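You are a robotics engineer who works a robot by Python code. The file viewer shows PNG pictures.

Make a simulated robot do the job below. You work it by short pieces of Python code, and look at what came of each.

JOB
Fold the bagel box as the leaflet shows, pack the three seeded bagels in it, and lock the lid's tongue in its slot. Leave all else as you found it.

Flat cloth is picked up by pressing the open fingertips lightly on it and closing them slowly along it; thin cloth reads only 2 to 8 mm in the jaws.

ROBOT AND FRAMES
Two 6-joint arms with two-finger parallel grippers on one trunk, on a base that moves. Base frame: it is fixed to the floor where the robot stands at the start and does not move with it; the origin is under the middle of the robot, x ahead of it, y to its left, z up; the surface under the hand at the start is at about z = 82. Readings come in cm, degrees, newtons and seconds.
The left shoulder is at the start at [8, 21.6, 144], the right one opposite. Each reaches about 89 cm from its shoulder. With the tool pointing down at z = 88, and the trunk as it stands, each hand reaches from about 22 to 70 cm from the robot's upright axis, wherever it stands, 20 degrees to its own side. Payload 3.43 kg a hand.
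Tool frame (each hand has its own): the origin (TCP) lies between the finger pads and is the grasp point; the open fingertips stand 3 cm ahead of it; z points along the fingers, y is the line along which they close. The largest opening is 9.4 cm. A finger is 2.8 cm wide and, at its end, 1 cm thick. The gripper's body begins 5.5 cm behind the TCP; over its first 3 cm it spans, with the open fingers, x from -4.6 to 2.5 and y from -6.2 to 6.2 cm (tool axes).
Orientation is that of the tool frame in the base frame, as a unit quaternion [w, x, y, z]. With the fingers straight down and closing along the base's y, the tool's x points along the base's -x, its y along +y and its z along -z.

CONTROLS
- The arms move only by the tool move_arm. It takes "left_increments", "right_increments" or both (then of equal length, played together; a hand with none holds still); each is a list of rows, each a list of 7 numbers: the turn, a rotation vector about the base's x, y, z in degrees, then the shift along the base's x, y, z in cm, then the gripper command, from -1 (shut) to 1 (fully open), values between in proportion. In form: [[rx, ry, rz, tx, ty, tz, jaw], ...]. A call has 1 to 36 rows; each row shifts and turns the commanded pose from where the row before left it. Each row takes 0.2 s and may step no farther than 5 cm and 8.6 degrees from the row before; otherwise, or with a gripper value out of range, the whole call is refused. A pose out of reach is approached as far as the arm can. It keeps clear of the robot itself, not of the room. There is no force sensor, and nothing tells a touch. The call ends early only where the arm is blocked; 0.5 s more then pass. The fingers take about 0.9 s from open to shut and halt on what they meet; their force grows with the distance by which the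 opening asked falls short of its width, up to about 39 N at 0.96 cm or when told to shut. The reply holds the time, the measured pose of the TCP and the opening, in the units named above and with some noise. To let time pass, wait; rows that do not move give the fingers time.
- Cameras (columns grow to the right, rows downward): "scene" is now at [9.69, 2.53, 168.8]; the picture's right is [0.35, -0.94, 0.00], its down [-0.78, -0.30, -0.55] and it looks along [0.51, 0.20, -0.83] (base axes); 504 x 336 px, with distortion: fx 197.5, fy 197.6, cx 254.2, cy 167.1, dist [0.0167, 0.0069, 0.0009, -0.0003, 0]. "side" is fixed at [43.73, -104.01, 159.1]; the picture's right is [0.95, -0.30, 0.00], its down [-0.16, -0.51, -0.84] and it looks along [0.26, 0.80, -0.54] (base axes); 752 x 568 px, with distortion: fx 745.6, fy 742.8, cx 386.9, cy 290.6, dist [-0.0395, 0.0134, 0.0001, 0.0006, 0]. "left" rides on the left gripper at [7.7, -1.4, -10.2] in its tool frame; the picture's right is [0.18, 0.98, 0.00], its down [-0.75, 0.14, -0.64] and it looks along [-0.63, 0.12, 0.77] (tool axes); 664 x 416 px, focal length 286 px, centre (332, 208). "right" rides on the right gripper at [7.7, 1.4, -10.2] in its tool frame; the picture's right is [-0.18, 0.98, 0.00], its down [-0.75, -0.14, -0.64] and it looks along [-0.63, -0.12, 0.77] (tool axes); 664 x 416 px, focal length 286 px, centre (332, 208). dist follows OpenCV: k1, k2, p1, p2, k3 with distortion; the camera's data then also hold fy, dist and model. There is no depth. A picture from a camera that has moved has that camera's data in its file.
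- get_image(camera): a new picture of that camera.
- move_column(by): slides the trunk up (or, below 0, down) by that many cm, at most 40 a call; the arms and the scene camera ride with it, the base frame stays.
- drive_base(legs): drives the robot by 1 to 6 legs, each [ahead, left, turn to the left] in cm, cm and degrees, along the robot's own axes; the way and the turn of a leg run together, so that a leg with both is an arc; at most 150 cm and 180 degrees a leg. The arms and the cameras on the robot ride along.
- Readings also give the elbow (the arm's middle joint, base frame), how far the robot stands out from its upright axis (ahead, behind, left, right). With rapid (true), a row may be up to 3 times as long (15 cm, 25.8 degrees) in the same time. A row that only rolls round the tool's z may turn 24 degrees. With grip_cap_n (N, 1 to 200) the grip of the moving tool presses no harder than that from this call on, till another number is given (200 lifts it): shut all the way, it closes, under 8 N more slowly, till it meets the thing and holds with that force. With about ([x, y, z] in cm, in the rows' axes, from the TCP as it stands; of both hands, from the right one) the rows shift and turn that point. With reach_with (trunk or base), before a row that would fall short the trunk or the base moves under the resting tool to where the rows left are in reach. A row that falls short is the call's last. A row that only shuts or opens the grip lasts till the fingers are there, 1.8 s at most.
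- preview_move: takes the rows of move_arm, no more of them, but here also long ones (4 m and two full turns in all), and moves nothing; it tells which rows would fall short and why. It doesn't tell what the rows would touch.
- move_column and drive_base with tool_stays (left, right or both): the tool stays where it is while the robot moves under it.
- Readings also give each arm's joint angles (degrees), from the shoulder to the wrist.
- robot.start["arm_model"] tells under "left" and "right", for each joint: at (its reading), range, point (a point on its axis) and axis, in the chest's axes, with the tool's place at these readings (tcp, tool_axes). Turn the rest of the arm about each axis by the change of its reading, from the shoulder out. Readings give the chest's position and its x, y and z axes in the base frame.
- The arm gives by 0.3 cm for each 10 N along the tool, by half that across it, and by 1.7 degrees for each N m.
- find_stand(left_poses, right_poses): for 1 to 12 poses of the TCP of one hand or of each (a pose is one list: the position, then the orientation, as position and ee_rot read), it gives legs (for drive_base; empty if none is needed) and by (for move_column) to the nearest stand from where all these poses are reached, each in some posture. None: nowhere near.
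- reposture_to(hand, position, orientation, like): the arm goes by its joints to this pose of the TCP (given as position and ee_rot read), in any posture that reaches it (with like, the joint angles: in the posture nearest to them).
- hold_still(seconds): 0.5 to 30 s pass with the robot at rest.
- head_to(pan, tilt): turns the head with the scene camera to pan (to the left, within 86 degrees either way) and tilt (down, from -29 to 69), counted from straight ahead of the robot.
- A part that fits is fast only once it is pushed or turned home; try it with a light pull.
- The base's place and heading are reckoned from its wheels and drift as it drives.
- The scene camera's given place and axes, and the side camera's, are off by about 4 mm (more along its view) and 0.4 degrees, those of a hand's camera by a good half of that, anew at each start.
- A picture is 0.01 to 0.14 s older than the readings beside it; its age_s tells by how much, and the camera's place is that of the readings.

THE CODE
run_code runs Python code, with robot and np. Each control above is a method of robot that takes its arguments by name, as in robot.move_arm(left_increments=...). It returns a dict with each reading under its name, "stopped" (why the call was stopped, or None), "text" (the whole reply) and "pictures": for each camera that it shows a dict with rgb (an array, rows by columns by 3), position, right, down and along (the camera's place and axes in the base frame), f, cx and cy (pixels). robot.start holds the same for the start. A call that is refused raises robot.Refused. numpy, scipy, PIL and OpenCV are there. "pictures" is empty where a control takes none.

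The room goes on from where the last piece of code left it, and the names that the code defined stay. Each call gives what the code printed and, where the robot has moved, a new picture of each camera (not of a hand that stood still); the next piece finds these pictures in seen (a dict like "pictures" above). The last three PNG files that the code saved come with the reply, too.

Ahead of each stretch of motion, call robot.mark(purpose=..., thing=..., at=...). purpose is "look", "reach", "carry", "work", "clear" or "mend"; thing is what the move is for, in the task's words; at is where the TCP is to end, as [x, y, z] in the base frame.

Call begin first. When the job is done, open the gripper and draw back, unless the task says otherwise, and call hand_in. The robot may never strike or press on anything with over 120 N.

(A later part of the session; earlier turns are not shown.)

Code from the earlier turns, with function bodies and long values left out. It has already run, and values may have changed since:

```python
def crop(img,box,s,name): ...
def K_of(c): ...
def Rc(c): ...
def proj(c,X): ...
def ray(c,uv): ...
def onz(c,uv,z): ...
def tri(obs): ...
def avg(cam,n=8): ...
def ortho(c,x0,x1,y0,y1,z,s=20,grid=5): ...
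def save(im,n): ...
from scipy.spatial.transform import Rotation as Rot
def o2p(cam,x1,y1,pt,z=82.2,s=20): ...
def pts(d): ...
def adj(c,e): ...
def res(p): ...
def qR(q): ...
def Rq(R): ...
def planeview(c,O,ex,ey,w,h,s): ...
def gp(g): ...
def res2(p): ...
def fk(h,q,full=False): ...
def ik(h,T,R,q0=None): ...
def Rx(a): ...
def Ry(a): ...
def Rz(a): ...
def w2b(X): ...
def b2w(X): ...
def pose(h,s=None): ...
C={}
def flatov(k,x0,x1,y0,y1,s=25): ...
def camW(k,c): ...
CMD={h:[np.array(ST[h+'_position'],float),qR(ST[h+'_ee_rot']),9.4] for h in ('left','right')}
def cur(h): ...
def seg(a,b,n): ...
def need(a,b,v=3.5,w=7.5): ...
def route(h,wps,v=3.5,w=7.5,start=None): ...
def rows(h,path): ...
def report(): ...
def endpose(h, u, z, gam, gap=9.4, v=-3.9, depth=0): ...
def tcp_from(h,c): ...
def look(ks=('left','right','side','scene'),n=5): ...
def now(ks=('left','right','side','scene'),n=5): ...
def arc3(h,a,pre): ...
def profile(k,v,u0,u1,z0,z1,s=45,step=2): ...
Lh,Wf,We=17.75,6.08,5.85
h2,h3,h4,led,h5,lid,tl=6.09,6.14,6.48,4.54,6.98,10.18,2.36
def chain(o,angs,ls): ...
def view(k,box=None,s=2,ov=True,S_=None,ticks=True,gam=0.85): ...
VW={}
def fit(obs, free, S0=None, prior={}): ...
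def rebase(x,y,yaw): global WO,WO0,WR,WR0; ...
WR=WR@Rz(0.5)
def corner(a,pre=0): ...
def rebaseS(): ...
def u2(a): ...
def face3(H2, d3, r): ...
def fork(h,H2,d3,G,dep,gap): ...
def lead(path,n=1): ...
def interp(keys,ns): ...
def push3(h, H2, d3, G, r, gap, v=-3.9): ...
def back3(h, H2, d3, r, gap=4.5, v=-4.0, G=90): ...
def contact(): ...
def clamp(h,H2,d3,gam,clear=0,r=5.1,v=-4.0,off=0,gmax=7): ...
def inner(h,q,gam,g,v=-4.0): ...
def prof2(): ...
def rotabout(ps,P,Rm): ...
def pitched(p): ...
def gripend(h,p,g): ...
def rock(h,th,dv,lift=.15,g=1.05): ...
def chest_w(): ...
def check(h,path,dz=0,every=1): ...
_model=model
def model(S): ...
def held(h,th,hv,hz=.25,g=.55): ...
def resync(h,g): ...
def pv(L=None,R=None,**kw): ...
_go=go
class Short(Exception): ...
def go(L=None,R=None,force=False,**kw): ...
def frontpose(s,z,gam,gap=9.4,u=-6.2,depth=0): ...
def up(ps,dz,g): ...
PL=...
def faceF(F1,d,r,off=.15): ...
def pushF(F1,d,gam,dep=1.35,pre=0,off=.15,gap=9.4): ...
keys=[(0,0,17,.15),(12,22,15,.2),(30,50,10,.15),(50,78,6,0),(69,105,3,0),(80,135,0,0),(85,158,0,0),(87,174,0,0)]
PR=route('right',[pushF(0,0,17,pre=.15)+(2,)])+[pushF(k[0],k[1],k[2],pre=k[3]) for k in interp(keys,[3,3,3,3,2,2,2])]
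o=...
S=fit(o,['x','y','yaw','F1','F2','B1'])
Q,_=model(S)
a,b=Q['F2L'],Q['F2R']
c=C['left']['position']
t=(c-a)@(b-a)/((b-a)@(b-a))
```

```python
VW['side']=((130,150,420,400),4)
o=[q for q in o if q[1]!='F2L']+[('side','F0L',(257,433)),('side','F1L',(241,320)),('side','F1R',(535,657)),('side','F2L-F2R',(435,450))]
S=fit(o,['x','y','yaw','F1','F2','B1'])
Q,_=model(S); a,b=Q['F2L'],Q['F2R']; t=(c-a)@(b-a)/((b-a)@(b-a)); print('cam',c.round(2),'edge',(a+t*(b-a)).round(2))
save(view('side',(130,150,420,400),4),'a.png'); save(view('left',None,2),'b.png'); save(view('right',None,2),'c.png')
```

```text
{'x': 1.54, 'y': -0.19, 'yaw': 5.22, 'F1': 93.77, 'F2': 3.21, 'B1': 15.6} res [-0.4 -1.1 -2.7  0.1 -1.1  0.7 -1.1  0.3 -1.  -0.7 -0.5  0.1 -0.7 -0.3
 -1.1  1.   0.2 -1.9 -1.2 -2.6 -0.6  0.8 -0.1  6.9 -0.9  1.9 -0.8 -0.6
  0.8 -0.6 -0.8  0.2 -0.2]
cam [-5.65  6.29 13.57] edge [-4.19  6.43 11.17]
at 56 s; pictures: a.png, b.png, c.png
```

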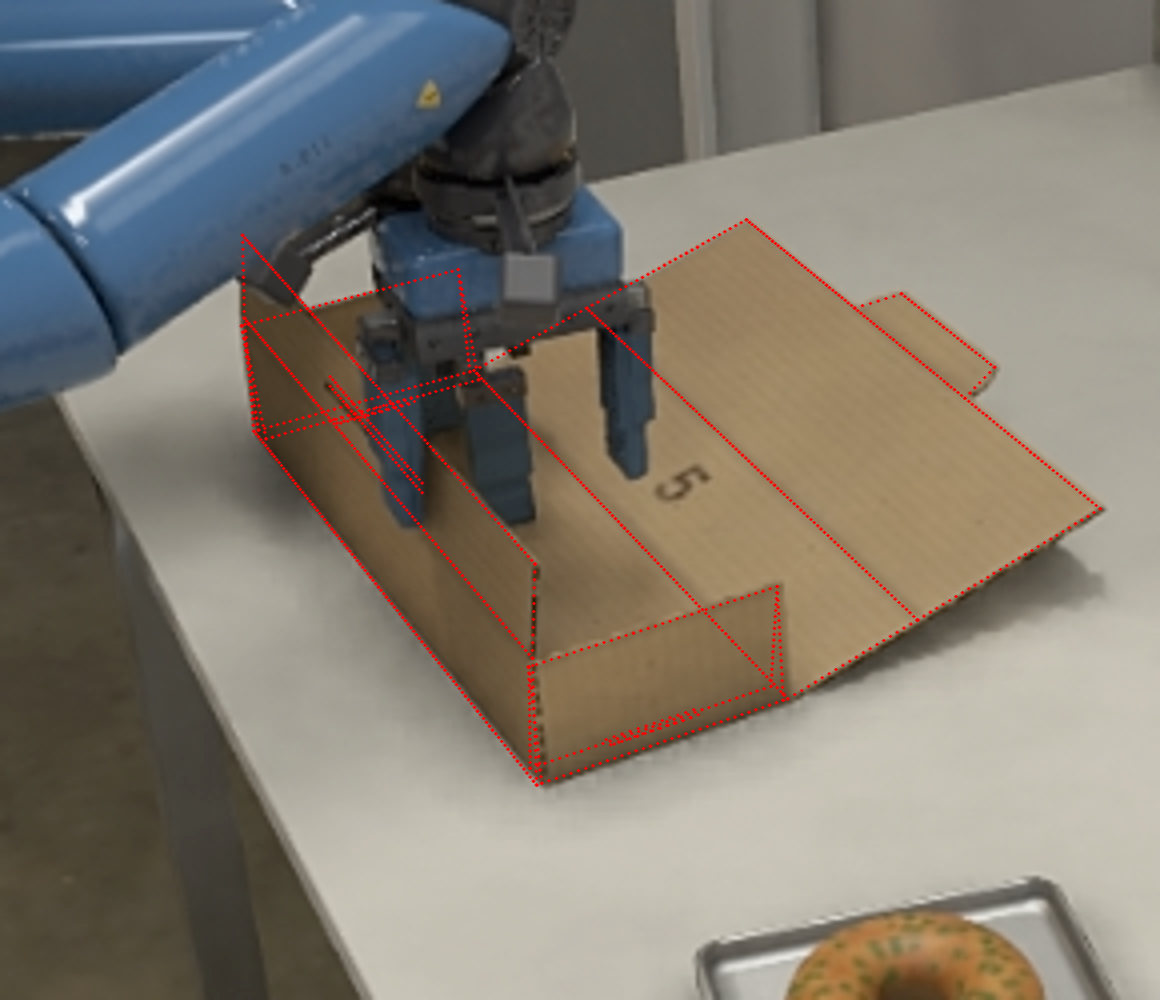

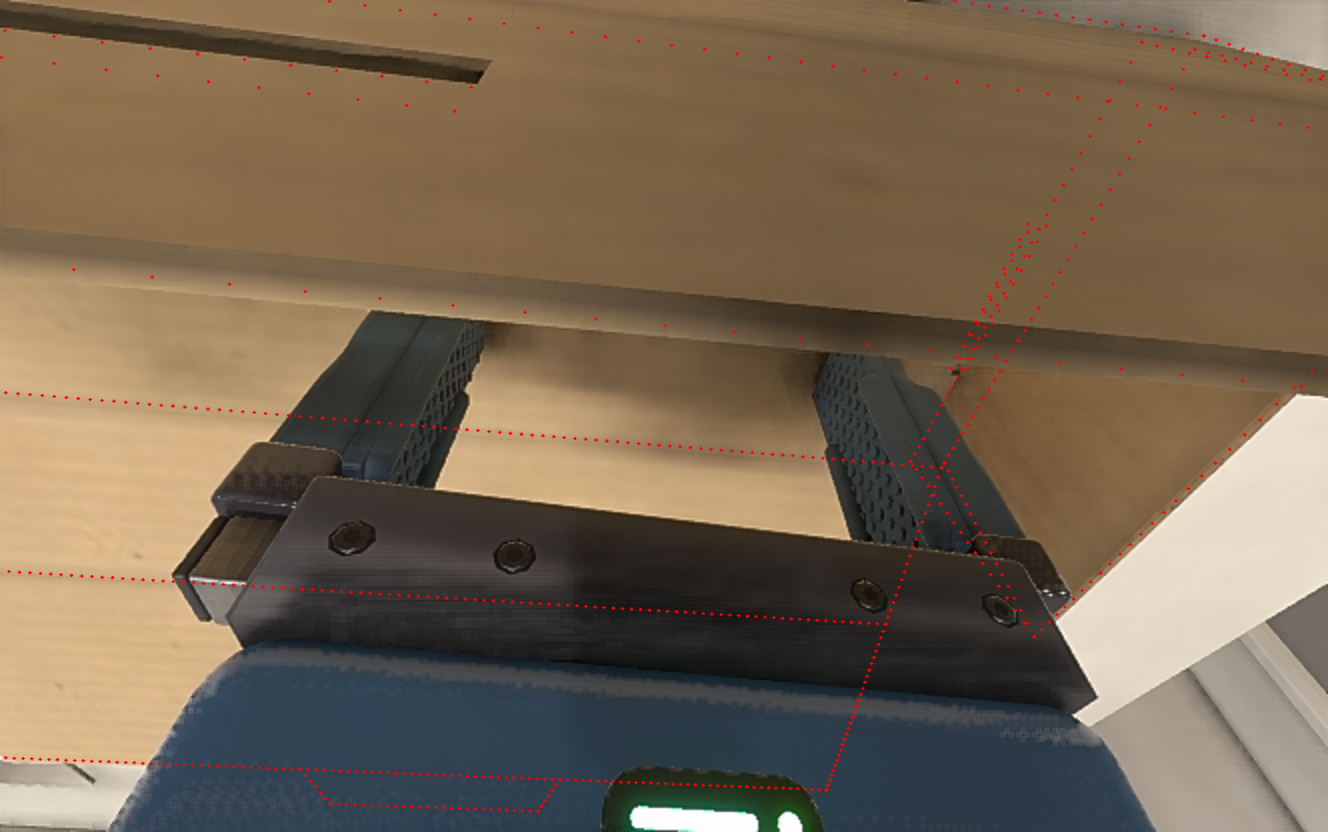

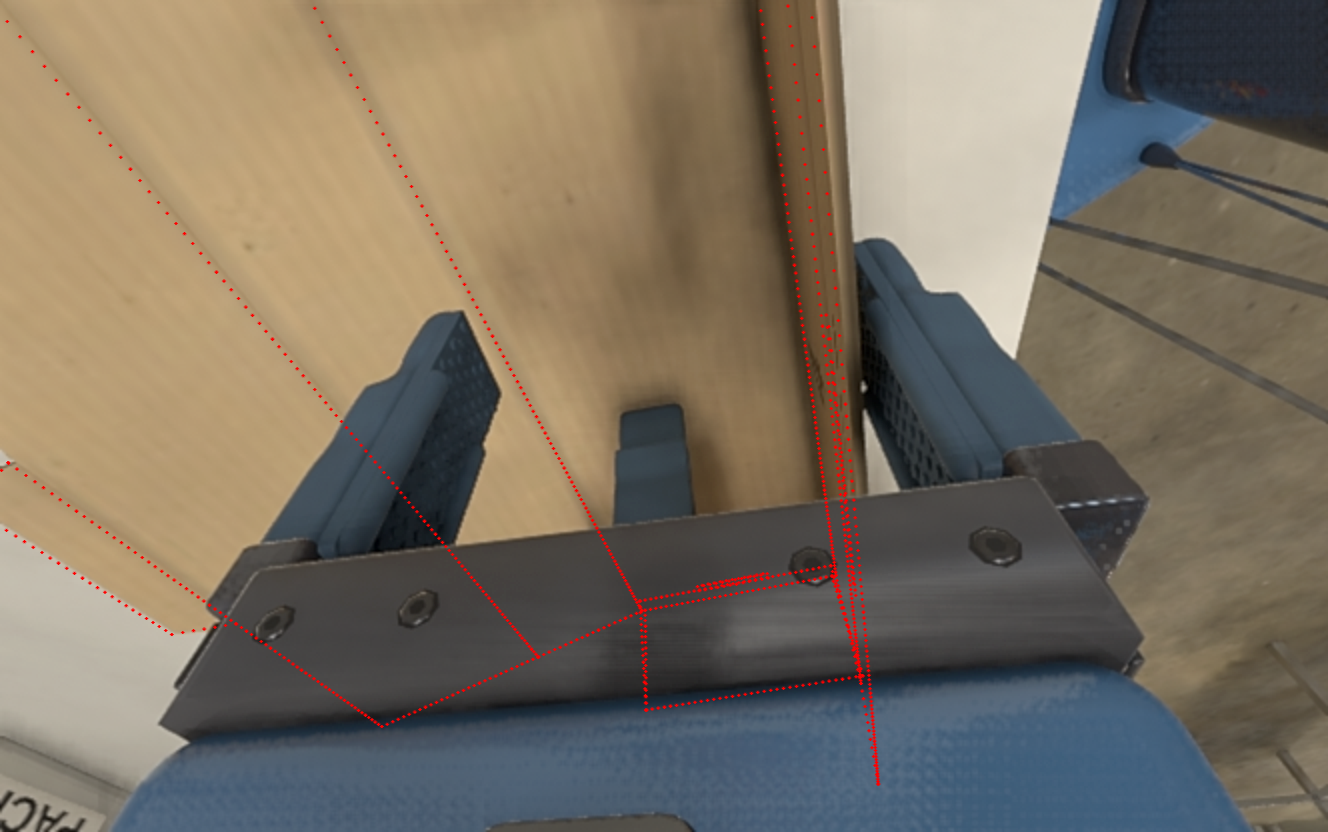

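```python
l=cur('left'); piv=l[0]+l[1]@[-1.4,0,3]
Lb=[rotabout(l,piv,Ry(a)) for a in (0,0,6,12,18)]; Lb=[(w2b(x),WR@R,g) for x,R,g in Lb]
rebaseS(); PL=[(b2w(x),WR.T@R,g) for x,R,g in Lb]
PR=route('right',[frontpose(7.0,7.3,0,u=-5.8)+(2,),frontpose(*faceF(80,84,3.4),0)+(3,)])
print(cur('right')[0],pv(PL,PR))
robot.mark(purpose='mend',thing='front ledge (step 4)',at=list(w2b(PR[-1][0])))
go(PL,PR); now(); S.update(F1=78,F2=12)
save(view('side',(130,150,420,400),4),'a.png'); save(view('left',None,2),'b.png'); save(view('right',None,2),'c.png')
```

```text
[-0.65102965 -5.97206607 10.05374347] every row is in reach
t 57.9 chest [10.56, 12.55, 143.91]
left at [2.54 7.68 3.58] err [ 0.45 -0.41  1.09] rot err [ 0.1 -0.7  0.5] gap 9.36 / 9.4 q [-18.8, 24.2, 0.0, 59.3, 5.4, -99.9, 18.8]
right at [-3.12 -6.22 13.  ] err [-0.11 -0.02  0.15] rot err [ 0.2 -0.   0. ] gap 9.39 / 9.4 q [-19.7, 5.7, 0.0, 103.9, 0.2, -109.7, -74.8]
left tcp [2.61 7.8  3.56] err [ 0.51 -0.29  1.07] rot [ 0.14 -0.86  0.39] tip+y [ 2.12 12.55  0.71] tip-y [1.33 3.22 0.67]
right tcp [-3.14 -6.2  12.81] err [-0.13 -0.   -0.04] rot [ 0.27  0.07 -0.19] tip+y [-7.84 -6.18  9.82] tip-y [ 1.55 -6.21  9.8 ]
at 58 s; pictures: scene, right, left, side, a.png, b.png, c.png
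```

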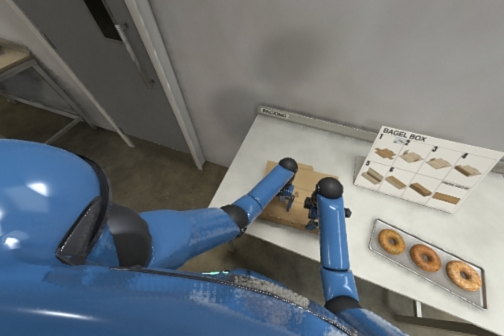

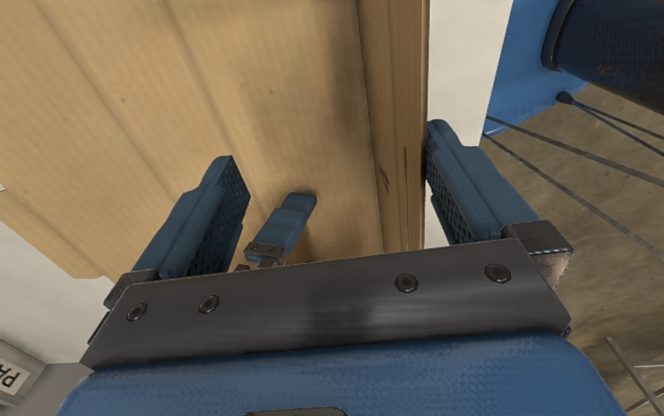

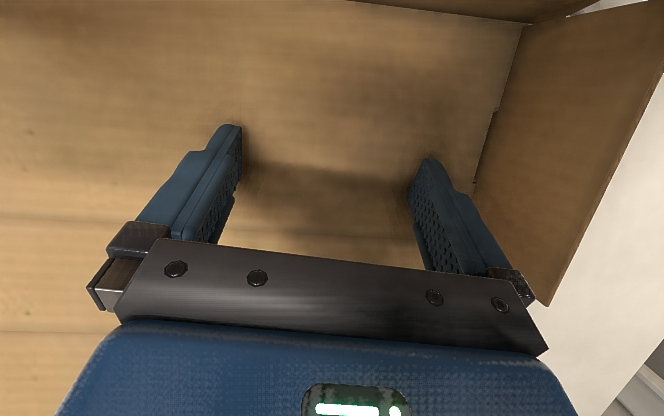

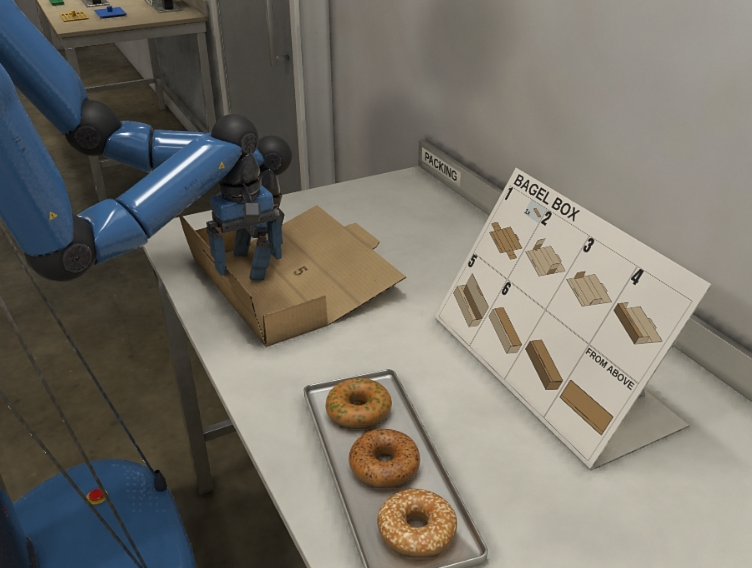

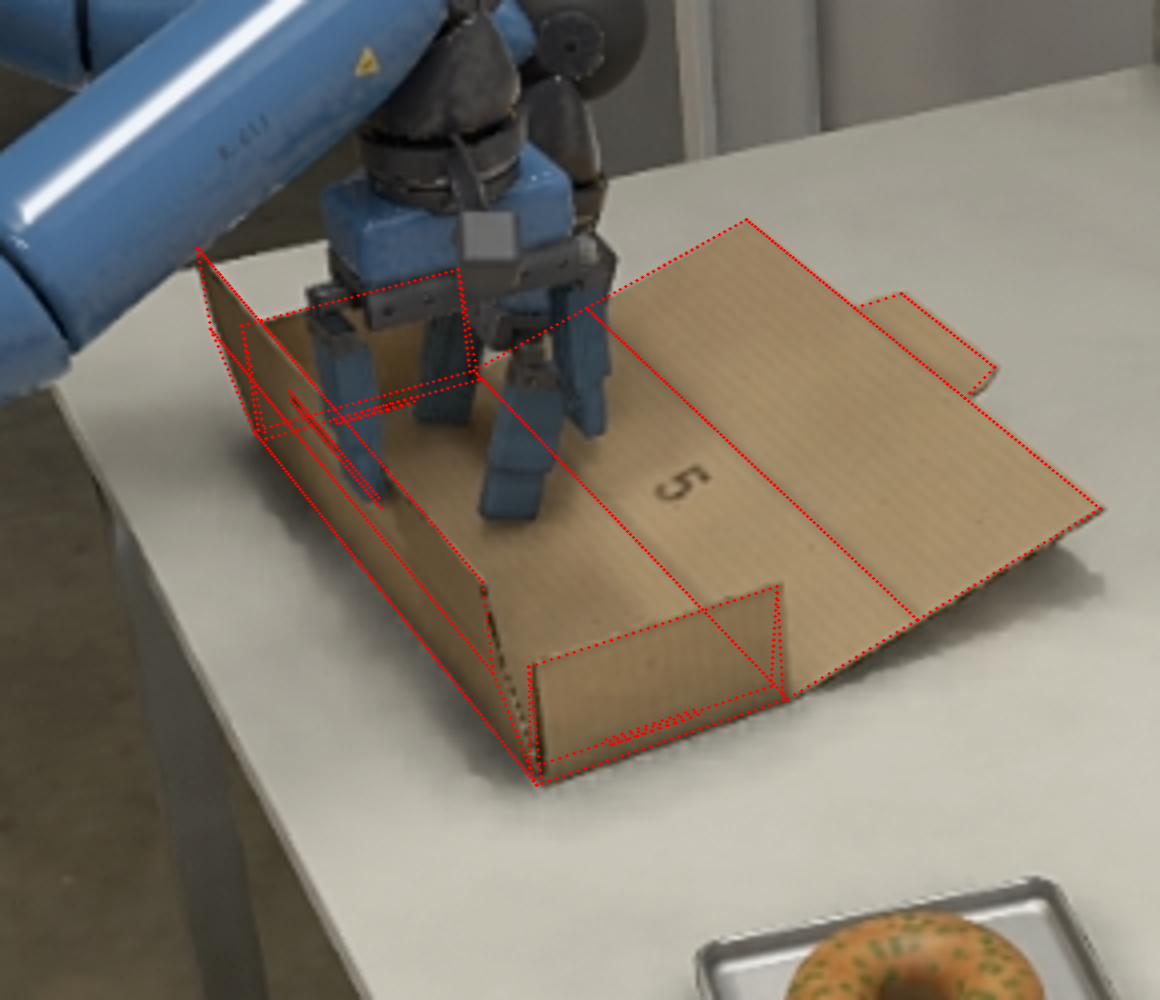

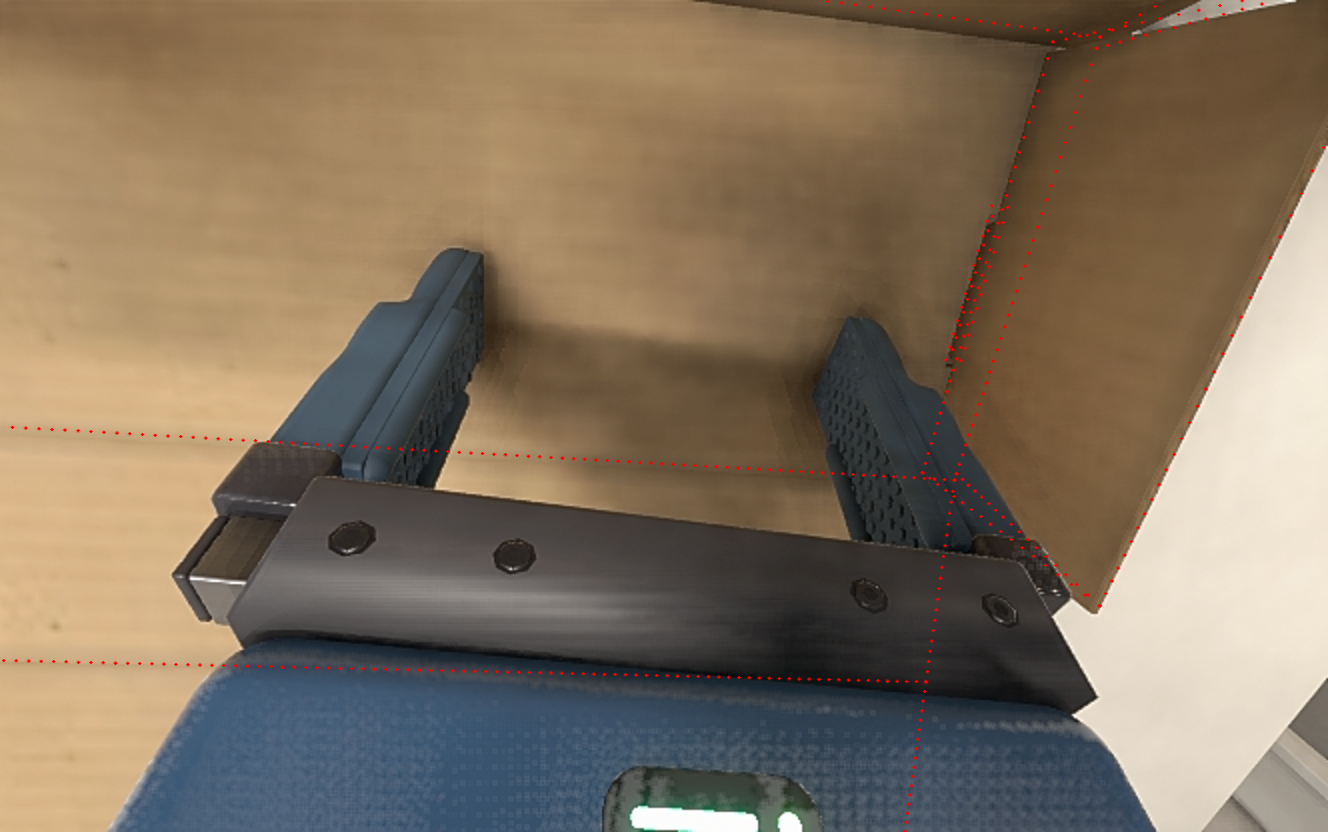

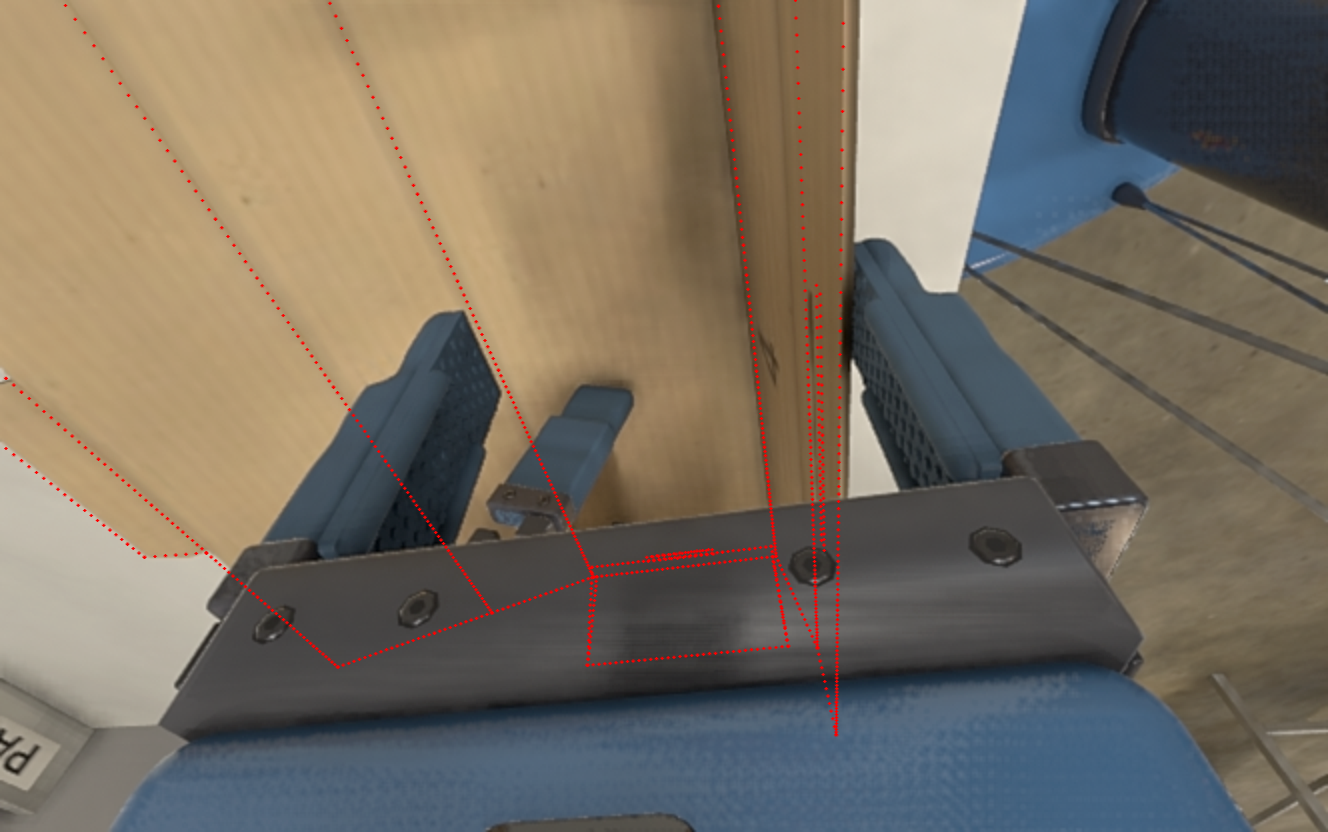

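```python
import inspect
print(S); print(CMD)
now()
```

```text
{'x': 0, 'y': 0, 'yaw': 0, 'z': 0, 'L2': 90, 'L3': 169, 'R2': 90, 'R3': 169, 'F1': 78, 'F2': 12, 'B1': np.float64(15.597546503068273), 'B2': 0, 'B3': 0.0, 'pit': 0}
{'left': [array([57.24720129, 26.15406798, 84.43579334]), array([[-9.40814049e-01, -1.46366496e-01, -3.05689015e-01],
       [-1.39202810e-01,  9.89230433e-01, -4.52297346e-02],
       [ 3.09016994e-01, -8.64620544e-18, -9.51056516e-01]]), np.float64(9.4)], 'right': [array([55.65214199, 11.06671532, 94.79724941]), array([[ 0.23568211, -0.9718302 ,  0.        ],
       [-0.9718302 , -0.23568211,  0.        ],
       [ 0.        ,  0.        , -1.        ]]), np.float64(9.4)]}
left tcp [2.61 7.8  3.56] err [ 0.51 -0.29  1.07] rot [ 0.14 -0.86  0.39] tip+y [ 2.12 12.55  0.71] tip-y [1.33 3.22 0.67]
right tcp [-3.14 -6.2  12.81] err [-0.13 -0.   -0.04] rot [ 0.27  0.07 -0.19] tip+y [-7.84 -6.18  9.82] tip-y [ 1.55 -6.21  9.8 ]
at 58 s; pictures: none, as the robot has not moved
```

```python
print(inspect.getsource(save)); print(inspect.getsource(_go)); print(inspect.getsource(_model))
save(view('left',s=1.6),'a'); save(view('right',s=1.6),'b'); 
c=C['side']; p0=proj(c,np.array([[0,0,5.]]))[0]; print(p0)
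save(view('side',(int(p0[0]-130),int(p0[1]-130),int(p0[0]+130),int(p0[1]+80)),s=4),'c')
```

```text
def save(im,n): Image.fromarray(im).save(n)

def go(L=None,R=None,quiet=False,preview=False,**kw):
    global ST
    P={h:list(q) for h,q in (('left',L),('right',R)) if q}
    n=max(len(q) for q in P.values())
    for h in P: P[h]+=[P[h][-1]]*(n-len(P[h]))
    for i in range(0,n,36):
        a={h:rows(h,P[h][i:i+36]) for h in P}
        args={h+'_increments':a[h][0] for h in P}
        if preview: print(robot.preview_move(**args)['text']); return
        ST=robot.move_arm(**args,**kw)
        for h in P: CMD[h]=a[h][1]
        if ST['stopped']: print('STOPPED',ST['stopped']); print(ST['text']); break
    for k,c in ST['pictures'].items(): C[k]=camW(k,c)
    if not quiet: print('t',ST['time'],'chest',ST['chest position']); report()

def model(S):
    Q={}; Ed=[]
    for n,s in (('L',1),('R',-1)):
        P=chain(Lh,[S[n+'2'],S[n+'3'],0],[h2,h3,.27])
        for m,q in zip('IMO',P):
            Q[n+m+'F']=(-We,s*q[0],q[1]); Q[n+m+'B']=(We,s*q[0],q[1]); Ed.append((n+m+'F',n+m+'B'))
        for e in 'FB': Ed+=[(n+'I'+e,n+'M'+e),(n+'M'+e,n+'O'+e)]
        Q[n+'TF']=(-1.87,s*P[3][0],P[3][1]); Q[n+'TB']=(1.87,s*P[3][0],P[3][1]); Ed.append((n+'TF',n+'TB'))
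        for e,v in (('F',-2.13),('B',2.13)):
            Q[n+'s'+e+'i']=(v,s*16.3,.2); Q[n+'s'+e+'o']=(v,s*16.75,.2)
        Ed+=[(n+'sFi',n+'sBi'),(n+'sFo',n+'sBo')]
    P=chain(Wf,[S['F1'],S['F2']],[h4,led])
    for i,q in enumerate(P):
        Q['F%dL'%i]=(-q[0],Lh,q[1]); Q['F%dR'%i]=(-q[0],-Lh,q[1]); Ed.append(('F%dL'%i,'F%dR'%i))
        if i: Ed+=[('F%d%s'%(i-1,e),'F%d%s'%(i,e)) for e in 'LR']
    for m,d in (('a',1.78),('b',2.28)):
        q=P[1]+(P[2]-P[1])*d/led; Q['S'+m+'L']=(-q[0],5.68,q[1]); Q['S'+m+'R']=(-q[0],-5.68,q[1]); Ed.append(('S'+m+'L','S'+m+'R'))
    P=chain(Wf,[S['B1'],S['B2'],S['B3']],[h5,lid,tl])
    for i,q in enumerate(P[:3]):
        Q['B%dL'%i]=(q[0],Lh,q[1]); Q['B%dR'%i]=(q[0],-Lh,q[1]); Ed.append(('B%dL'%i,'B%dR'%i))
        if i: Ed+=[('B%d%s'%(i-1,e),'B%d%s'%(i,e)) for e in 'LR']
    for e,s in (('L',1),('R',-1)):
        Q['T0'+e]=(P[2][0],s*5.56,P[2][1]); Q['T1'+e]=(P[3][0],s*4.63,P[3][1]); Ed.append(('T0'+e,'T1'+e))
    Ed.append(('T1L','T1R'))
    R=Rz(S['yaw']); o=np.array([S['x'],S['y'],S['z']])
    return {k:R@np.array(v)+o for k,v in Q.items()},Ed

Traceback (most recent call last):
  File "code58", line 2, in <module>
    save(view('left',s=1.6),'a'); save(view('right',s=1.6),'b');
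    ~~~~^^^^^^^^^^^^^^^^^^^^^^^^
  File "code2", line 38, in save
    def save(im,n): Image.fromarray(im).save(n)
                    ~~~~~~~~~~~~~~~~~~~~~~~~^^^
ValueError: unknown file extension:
at 58 s; pictures: none, as the robot has not moved
```

```python
save(view('left',s=1.6),'a.png'); save(view('right',s=1.6),'b.png'); 
c=C['side']; p0=proj(c,np.array([[0,0,5.]]))[0]; print(p0)
save(view('side',(int(p0[0]-130),int(p0[1]-130),int(p0[0]+130),int(p0[1]+80)),s=4),'c.png')
```

```text
[252.56209928 266.99558753]
at 58 s; pictures: a.png, b.png, c.png
```

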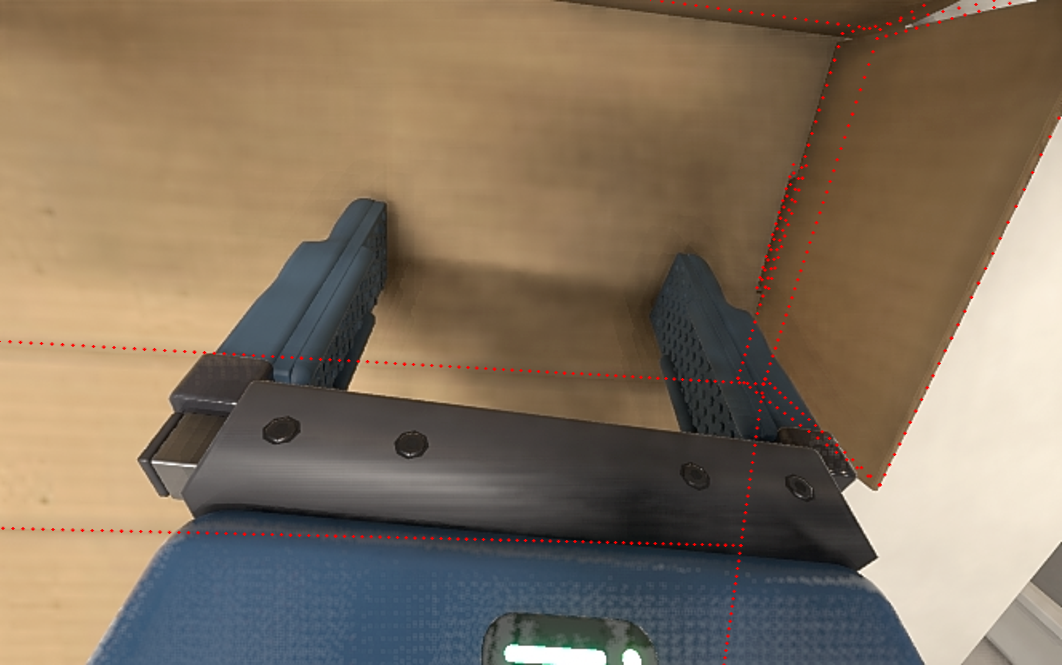

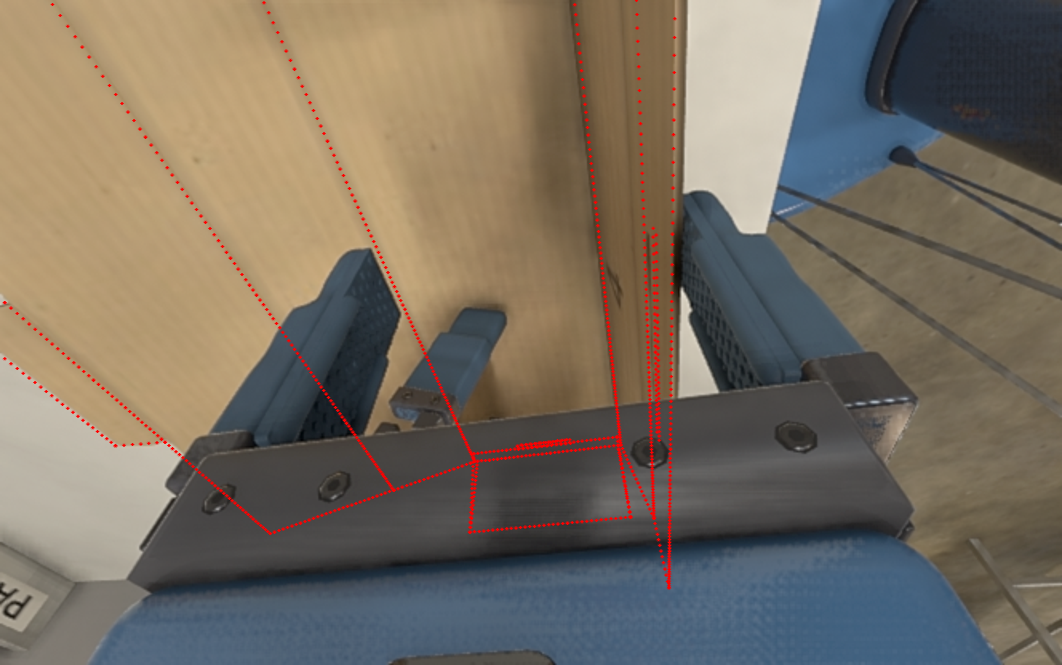

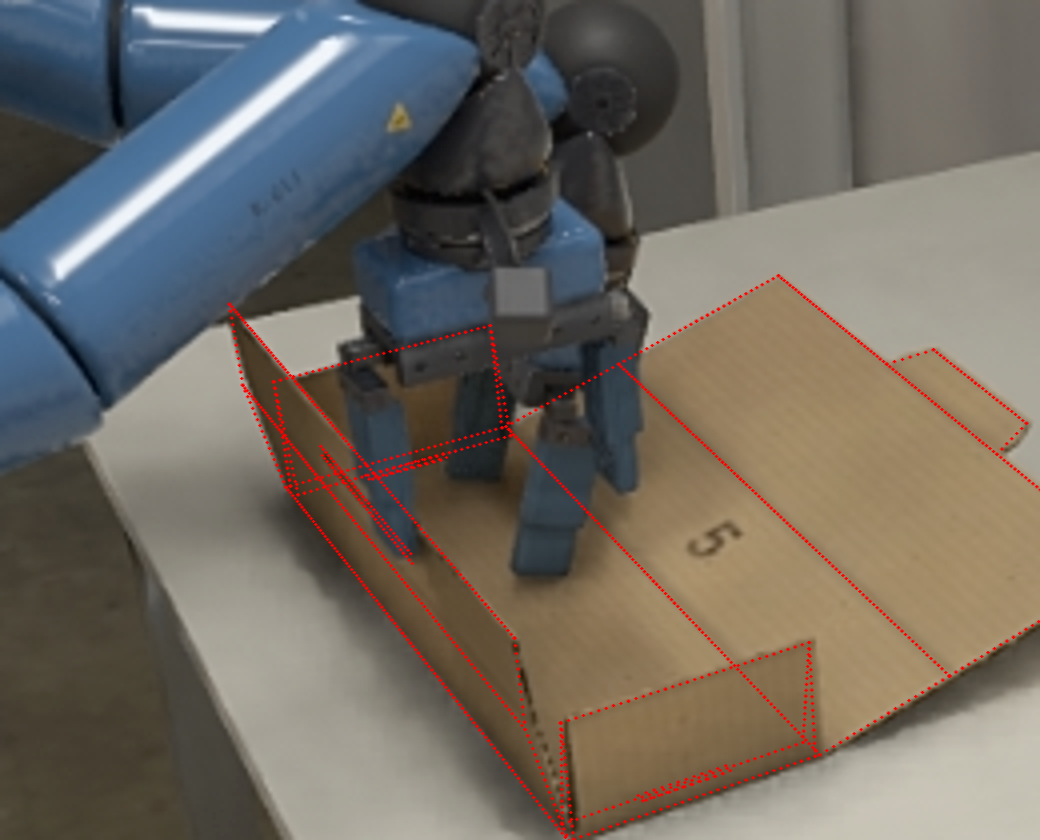

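```python
x,R,g=cur('right'); print(x,(x+R@[0,g/2,3]))
keys=interp([(79,90),(83,100),(85,122)],[2,3])
P=[pushF(F1,d,0,dep=1.2) for F1,d in keys]
for k,q in zip(keys,P): print(np.round(k),np.round(q[0]+q[1]@[0,4.7,3],2))
robot.mark(purpose='work',thing='ledge of the bagel box',at=list(w2b(P[-1][0])))
go(None,P)
now()
S.update(F1=85,F2=37)
save(view('right',s=1.6),'b.png'); save(view('side',(122,137,382,347),s=4),'c.png'); save(view('left',s=1.6),'a.png')
```

```text
[-3.00981525 -6.2        12.84724941] [-7.70981525 -6.2         9.84724941]
[81. 95.] [-6.95 -6.2   9.84]
[ 83. 100.] [-6.44 -6.2   9.85]
[ 84. 107.] [-5.94 -6.2   9.77]
[ 84. 115.] [-5.46 -6.2   9.65]
[ 85. 122.] [-5.   -6.2   9.47]
t 59.2 chest [10.35, 12.58, 143.87]
left at [2.54 7.69 3.58] err [ 0.44 -0.4   1.09] rot err [-0.  -1.   0.5] gap 9.36 / 9.4 q [-18.7, 24.3, 0.0, 59.1, 5.4, -99.7, 18.7]
right at [-0.56 -6.07 12.78] err [-0.26  0.13  0.31] rot err [ 0.2  0.7 -0.1] gap 9.39 / 9.4 q [-18.7, 9.8, 0.0, 98.2, 0.4, -108.8, -75.8]
left tcp [2.44 7.79 3.48] err [ 0.35 -0.3   1.  ] rot [-0.01 -0.96  0.4 ] tip+y [ 1.96 12.53  0.62] tip-y [1.17 3.2  0.61]
right tcp [-0.82 -6.19 12.59] err [-0.52  0.01  0.12] rot [ 0.37  0.77 -0.1 ] tip+y [-5.55 -6.17  9.65] tip-y [ 3.84 -6.18  9.53]
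at 59 s; pictures: scene, right, side, b.png, c.png, a.png
```

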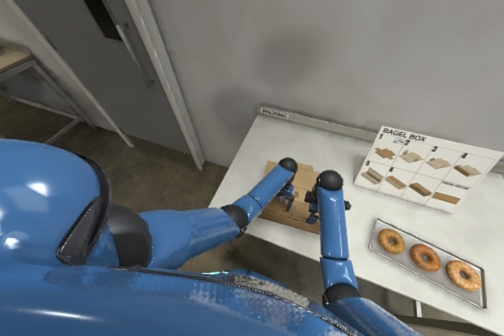

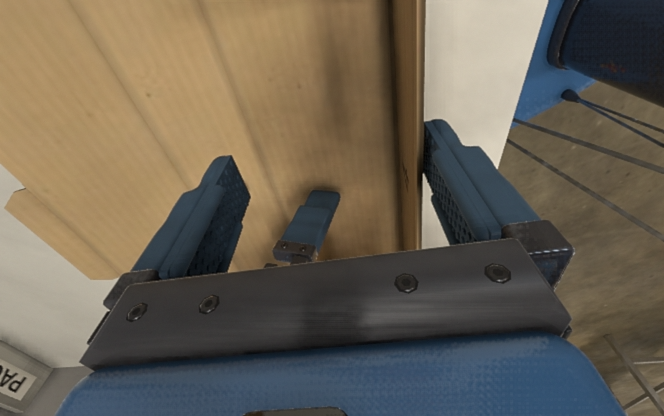

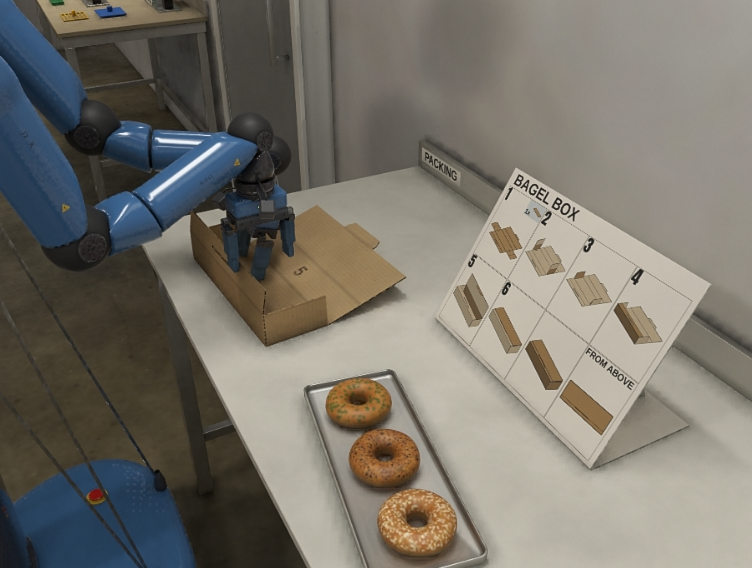

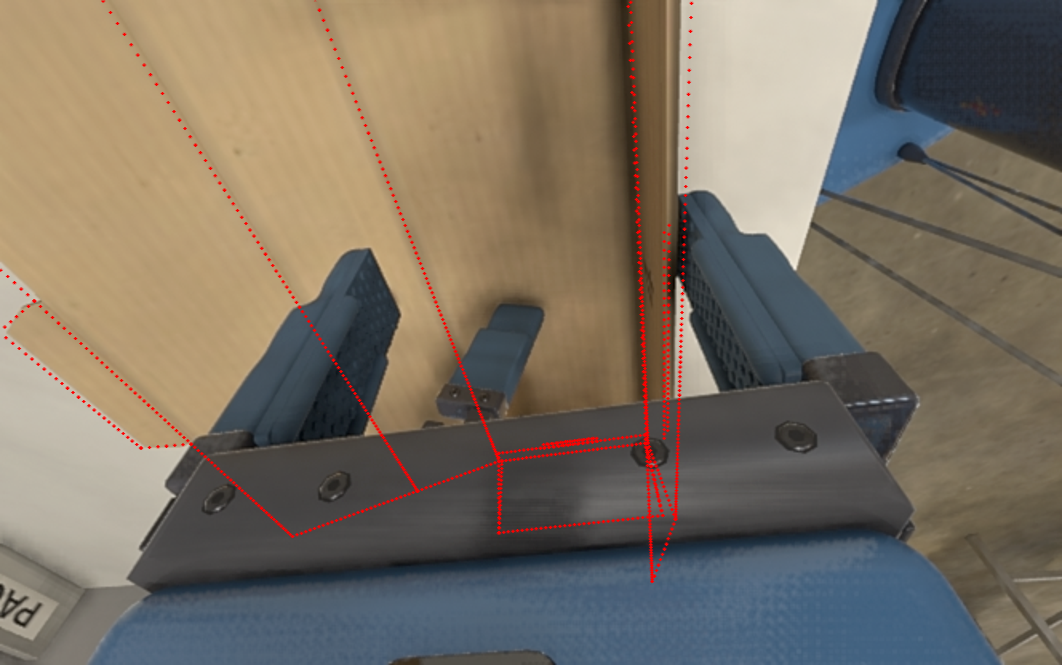

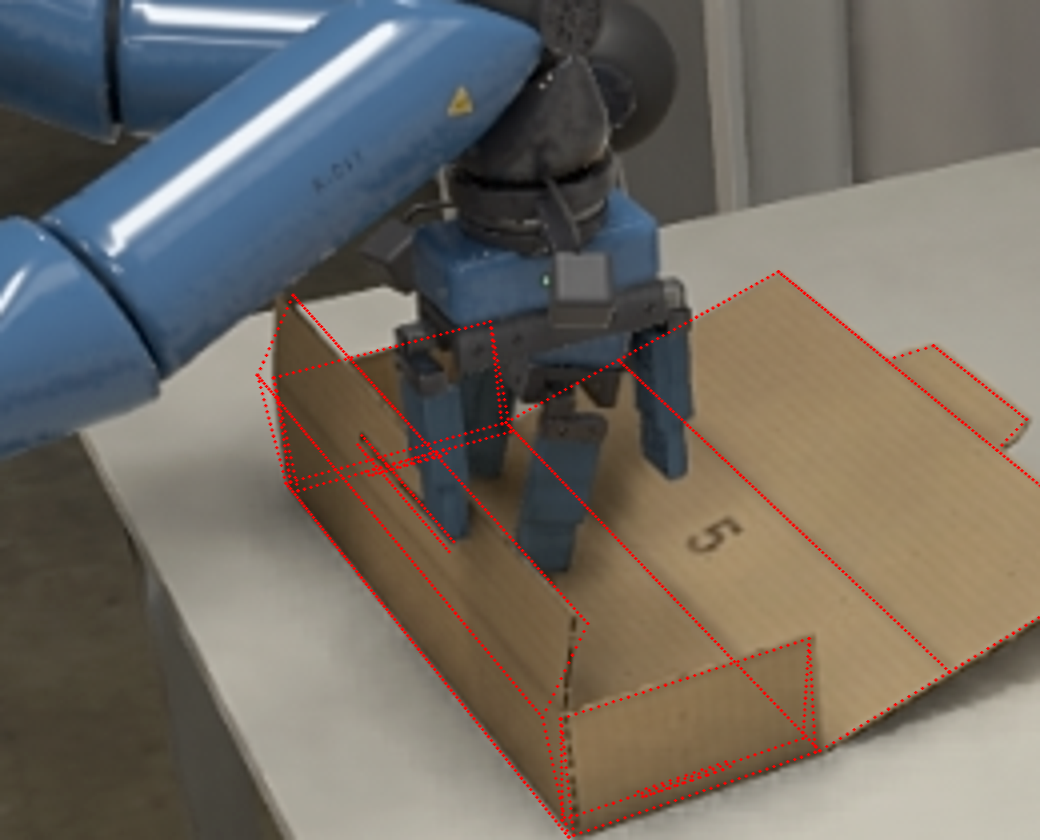

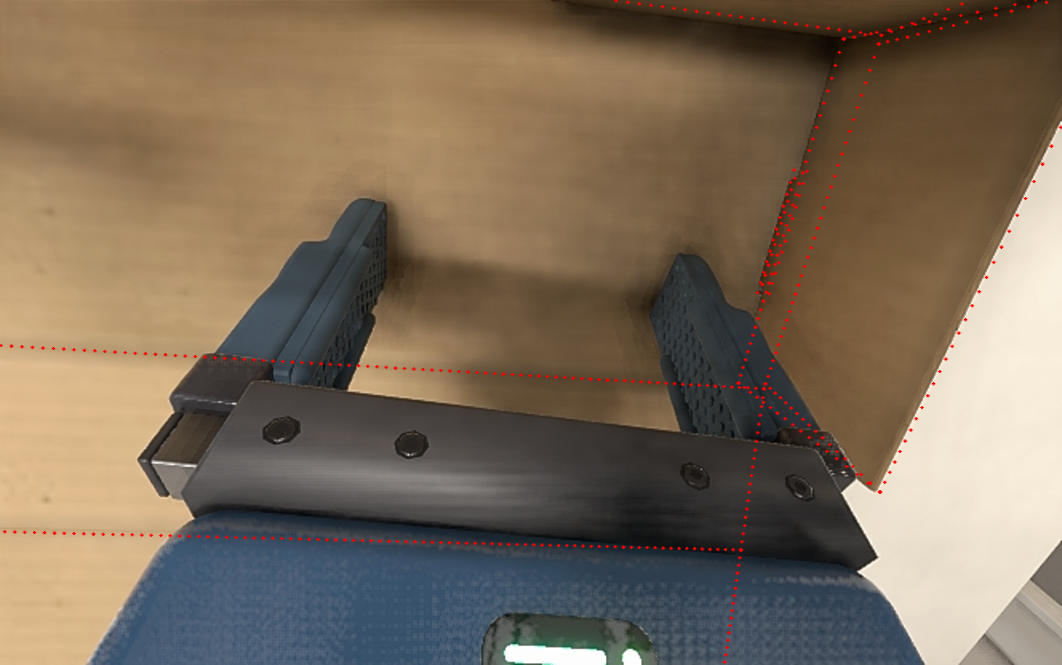

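```python
look(('side','right','left','scene'),n=12)
S.update(F1=92,F2=10)
save(view('side',(245,270,305,355),s=12,ov=False),'a.png'); save(view('side',(245,270,305,355),s=12),'b.png'); save(view('side',(175,195,265,290),s=10,ov=False),'c.png')
```

```text
at 59 s; pictures: a.png, b.png, c.png
```

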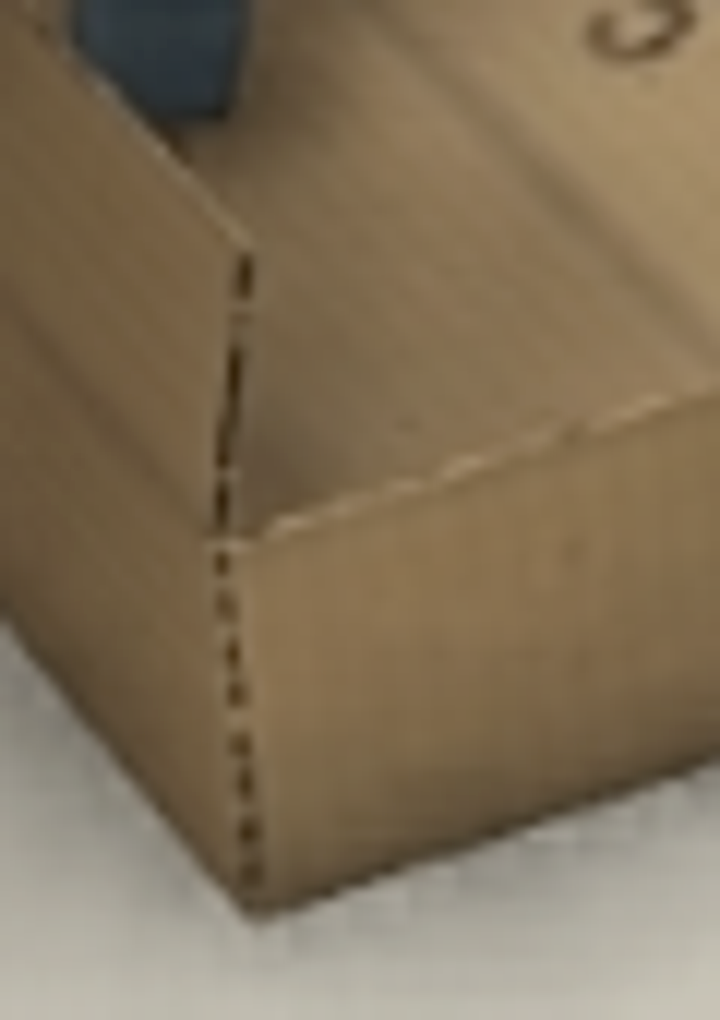

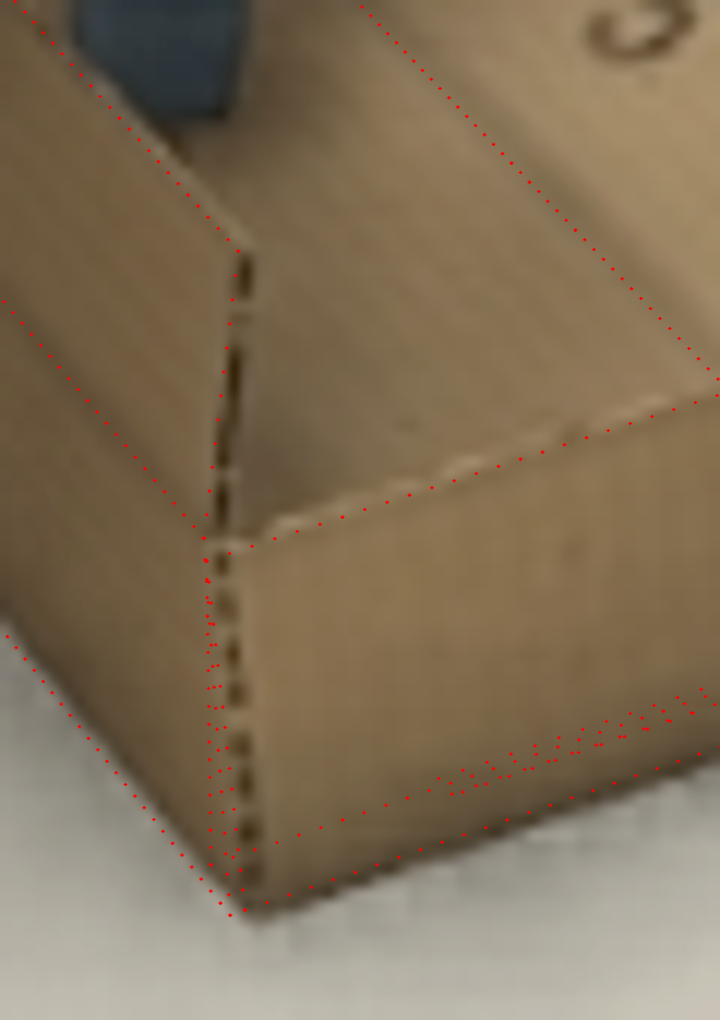

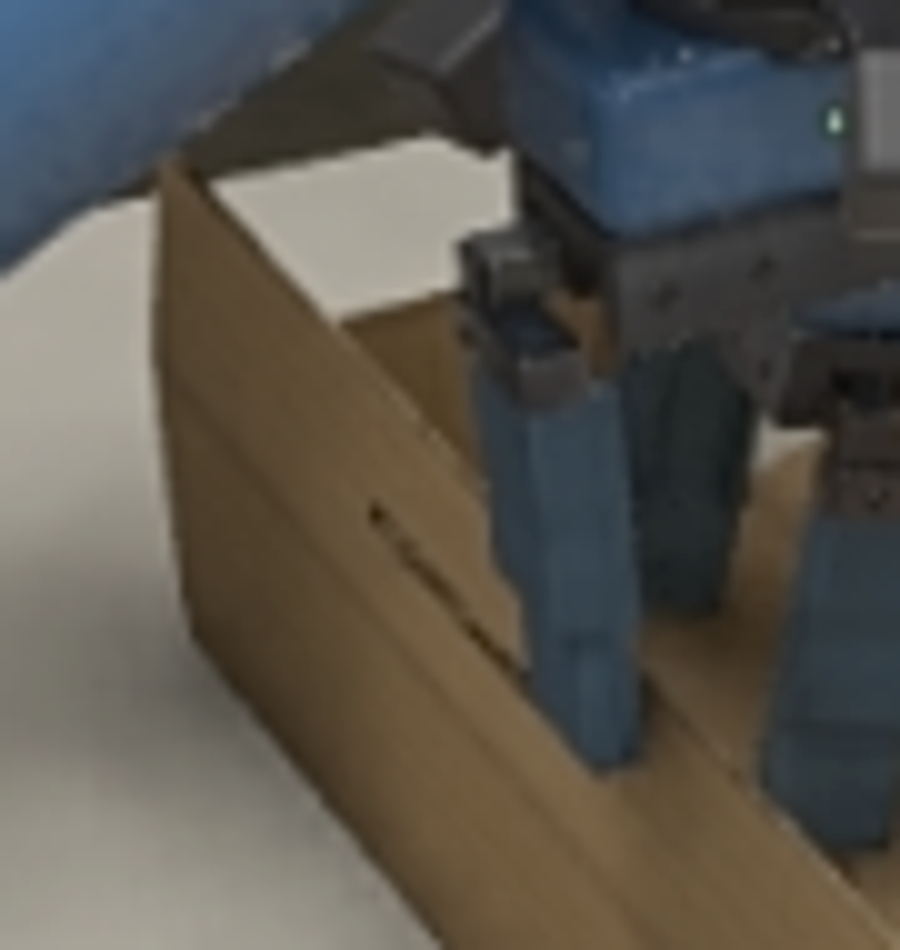

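```python
prev={k:C[k].copy() for k in C}
P=[pushF(F1,d,0,dep=1.2) for F1,d in interp([(85,122),(86,130)],[2])]
P=P+[P[-1]]
go(None,P)
now(n=10)
S.update(F1=90,F2=25)
save(view('side',(245,270,305,355),s=12),'a.png'); save(view('side',(175,195,265,290),s=10,ov=False),'c.png'); save(view('right',s=1.6),'b.png')
```

```text
t 60.0 chest [10.3, 12.57, 143.78]
left at [2.53 7.68 3.58] err [ 0.43 -0.41  1.09] rot err [-0.  -1.   0.5] gap 9.36 / 9.4 q [-18.7, 24.4, 0.0, 58.9, 5.4, -99.6, 18.7]
right at [-0.3  -6.26 12.58] err [-0.5  -0.06  0.36] rot err [ 0.2  1.2 -0.1] gap 9.39 / 9.4 q [-18.4, 10.7, 0.0, 96.7, 0.7, -108.6, -76.0]
left tcp [2.44 7.8  3.48] err [ 0.35 -0.29  0.99] rot [ 0.   -1.01  0.4 ] tip+y [ 1.96 12.54  0.61] tip-y [1.18 3.21 0.6 ]
right tcp [-0.39 -6.16 12.47] err [-0.59  0.04  0.25] rot [ 0.39  1.26 -0.21] tip+y [-5.15 -6.12  9.57] tip-y [ 4.24 -6.16  9.37]
at 60 s; pictures: scene, right, side, a.png, c.png, b.png
```

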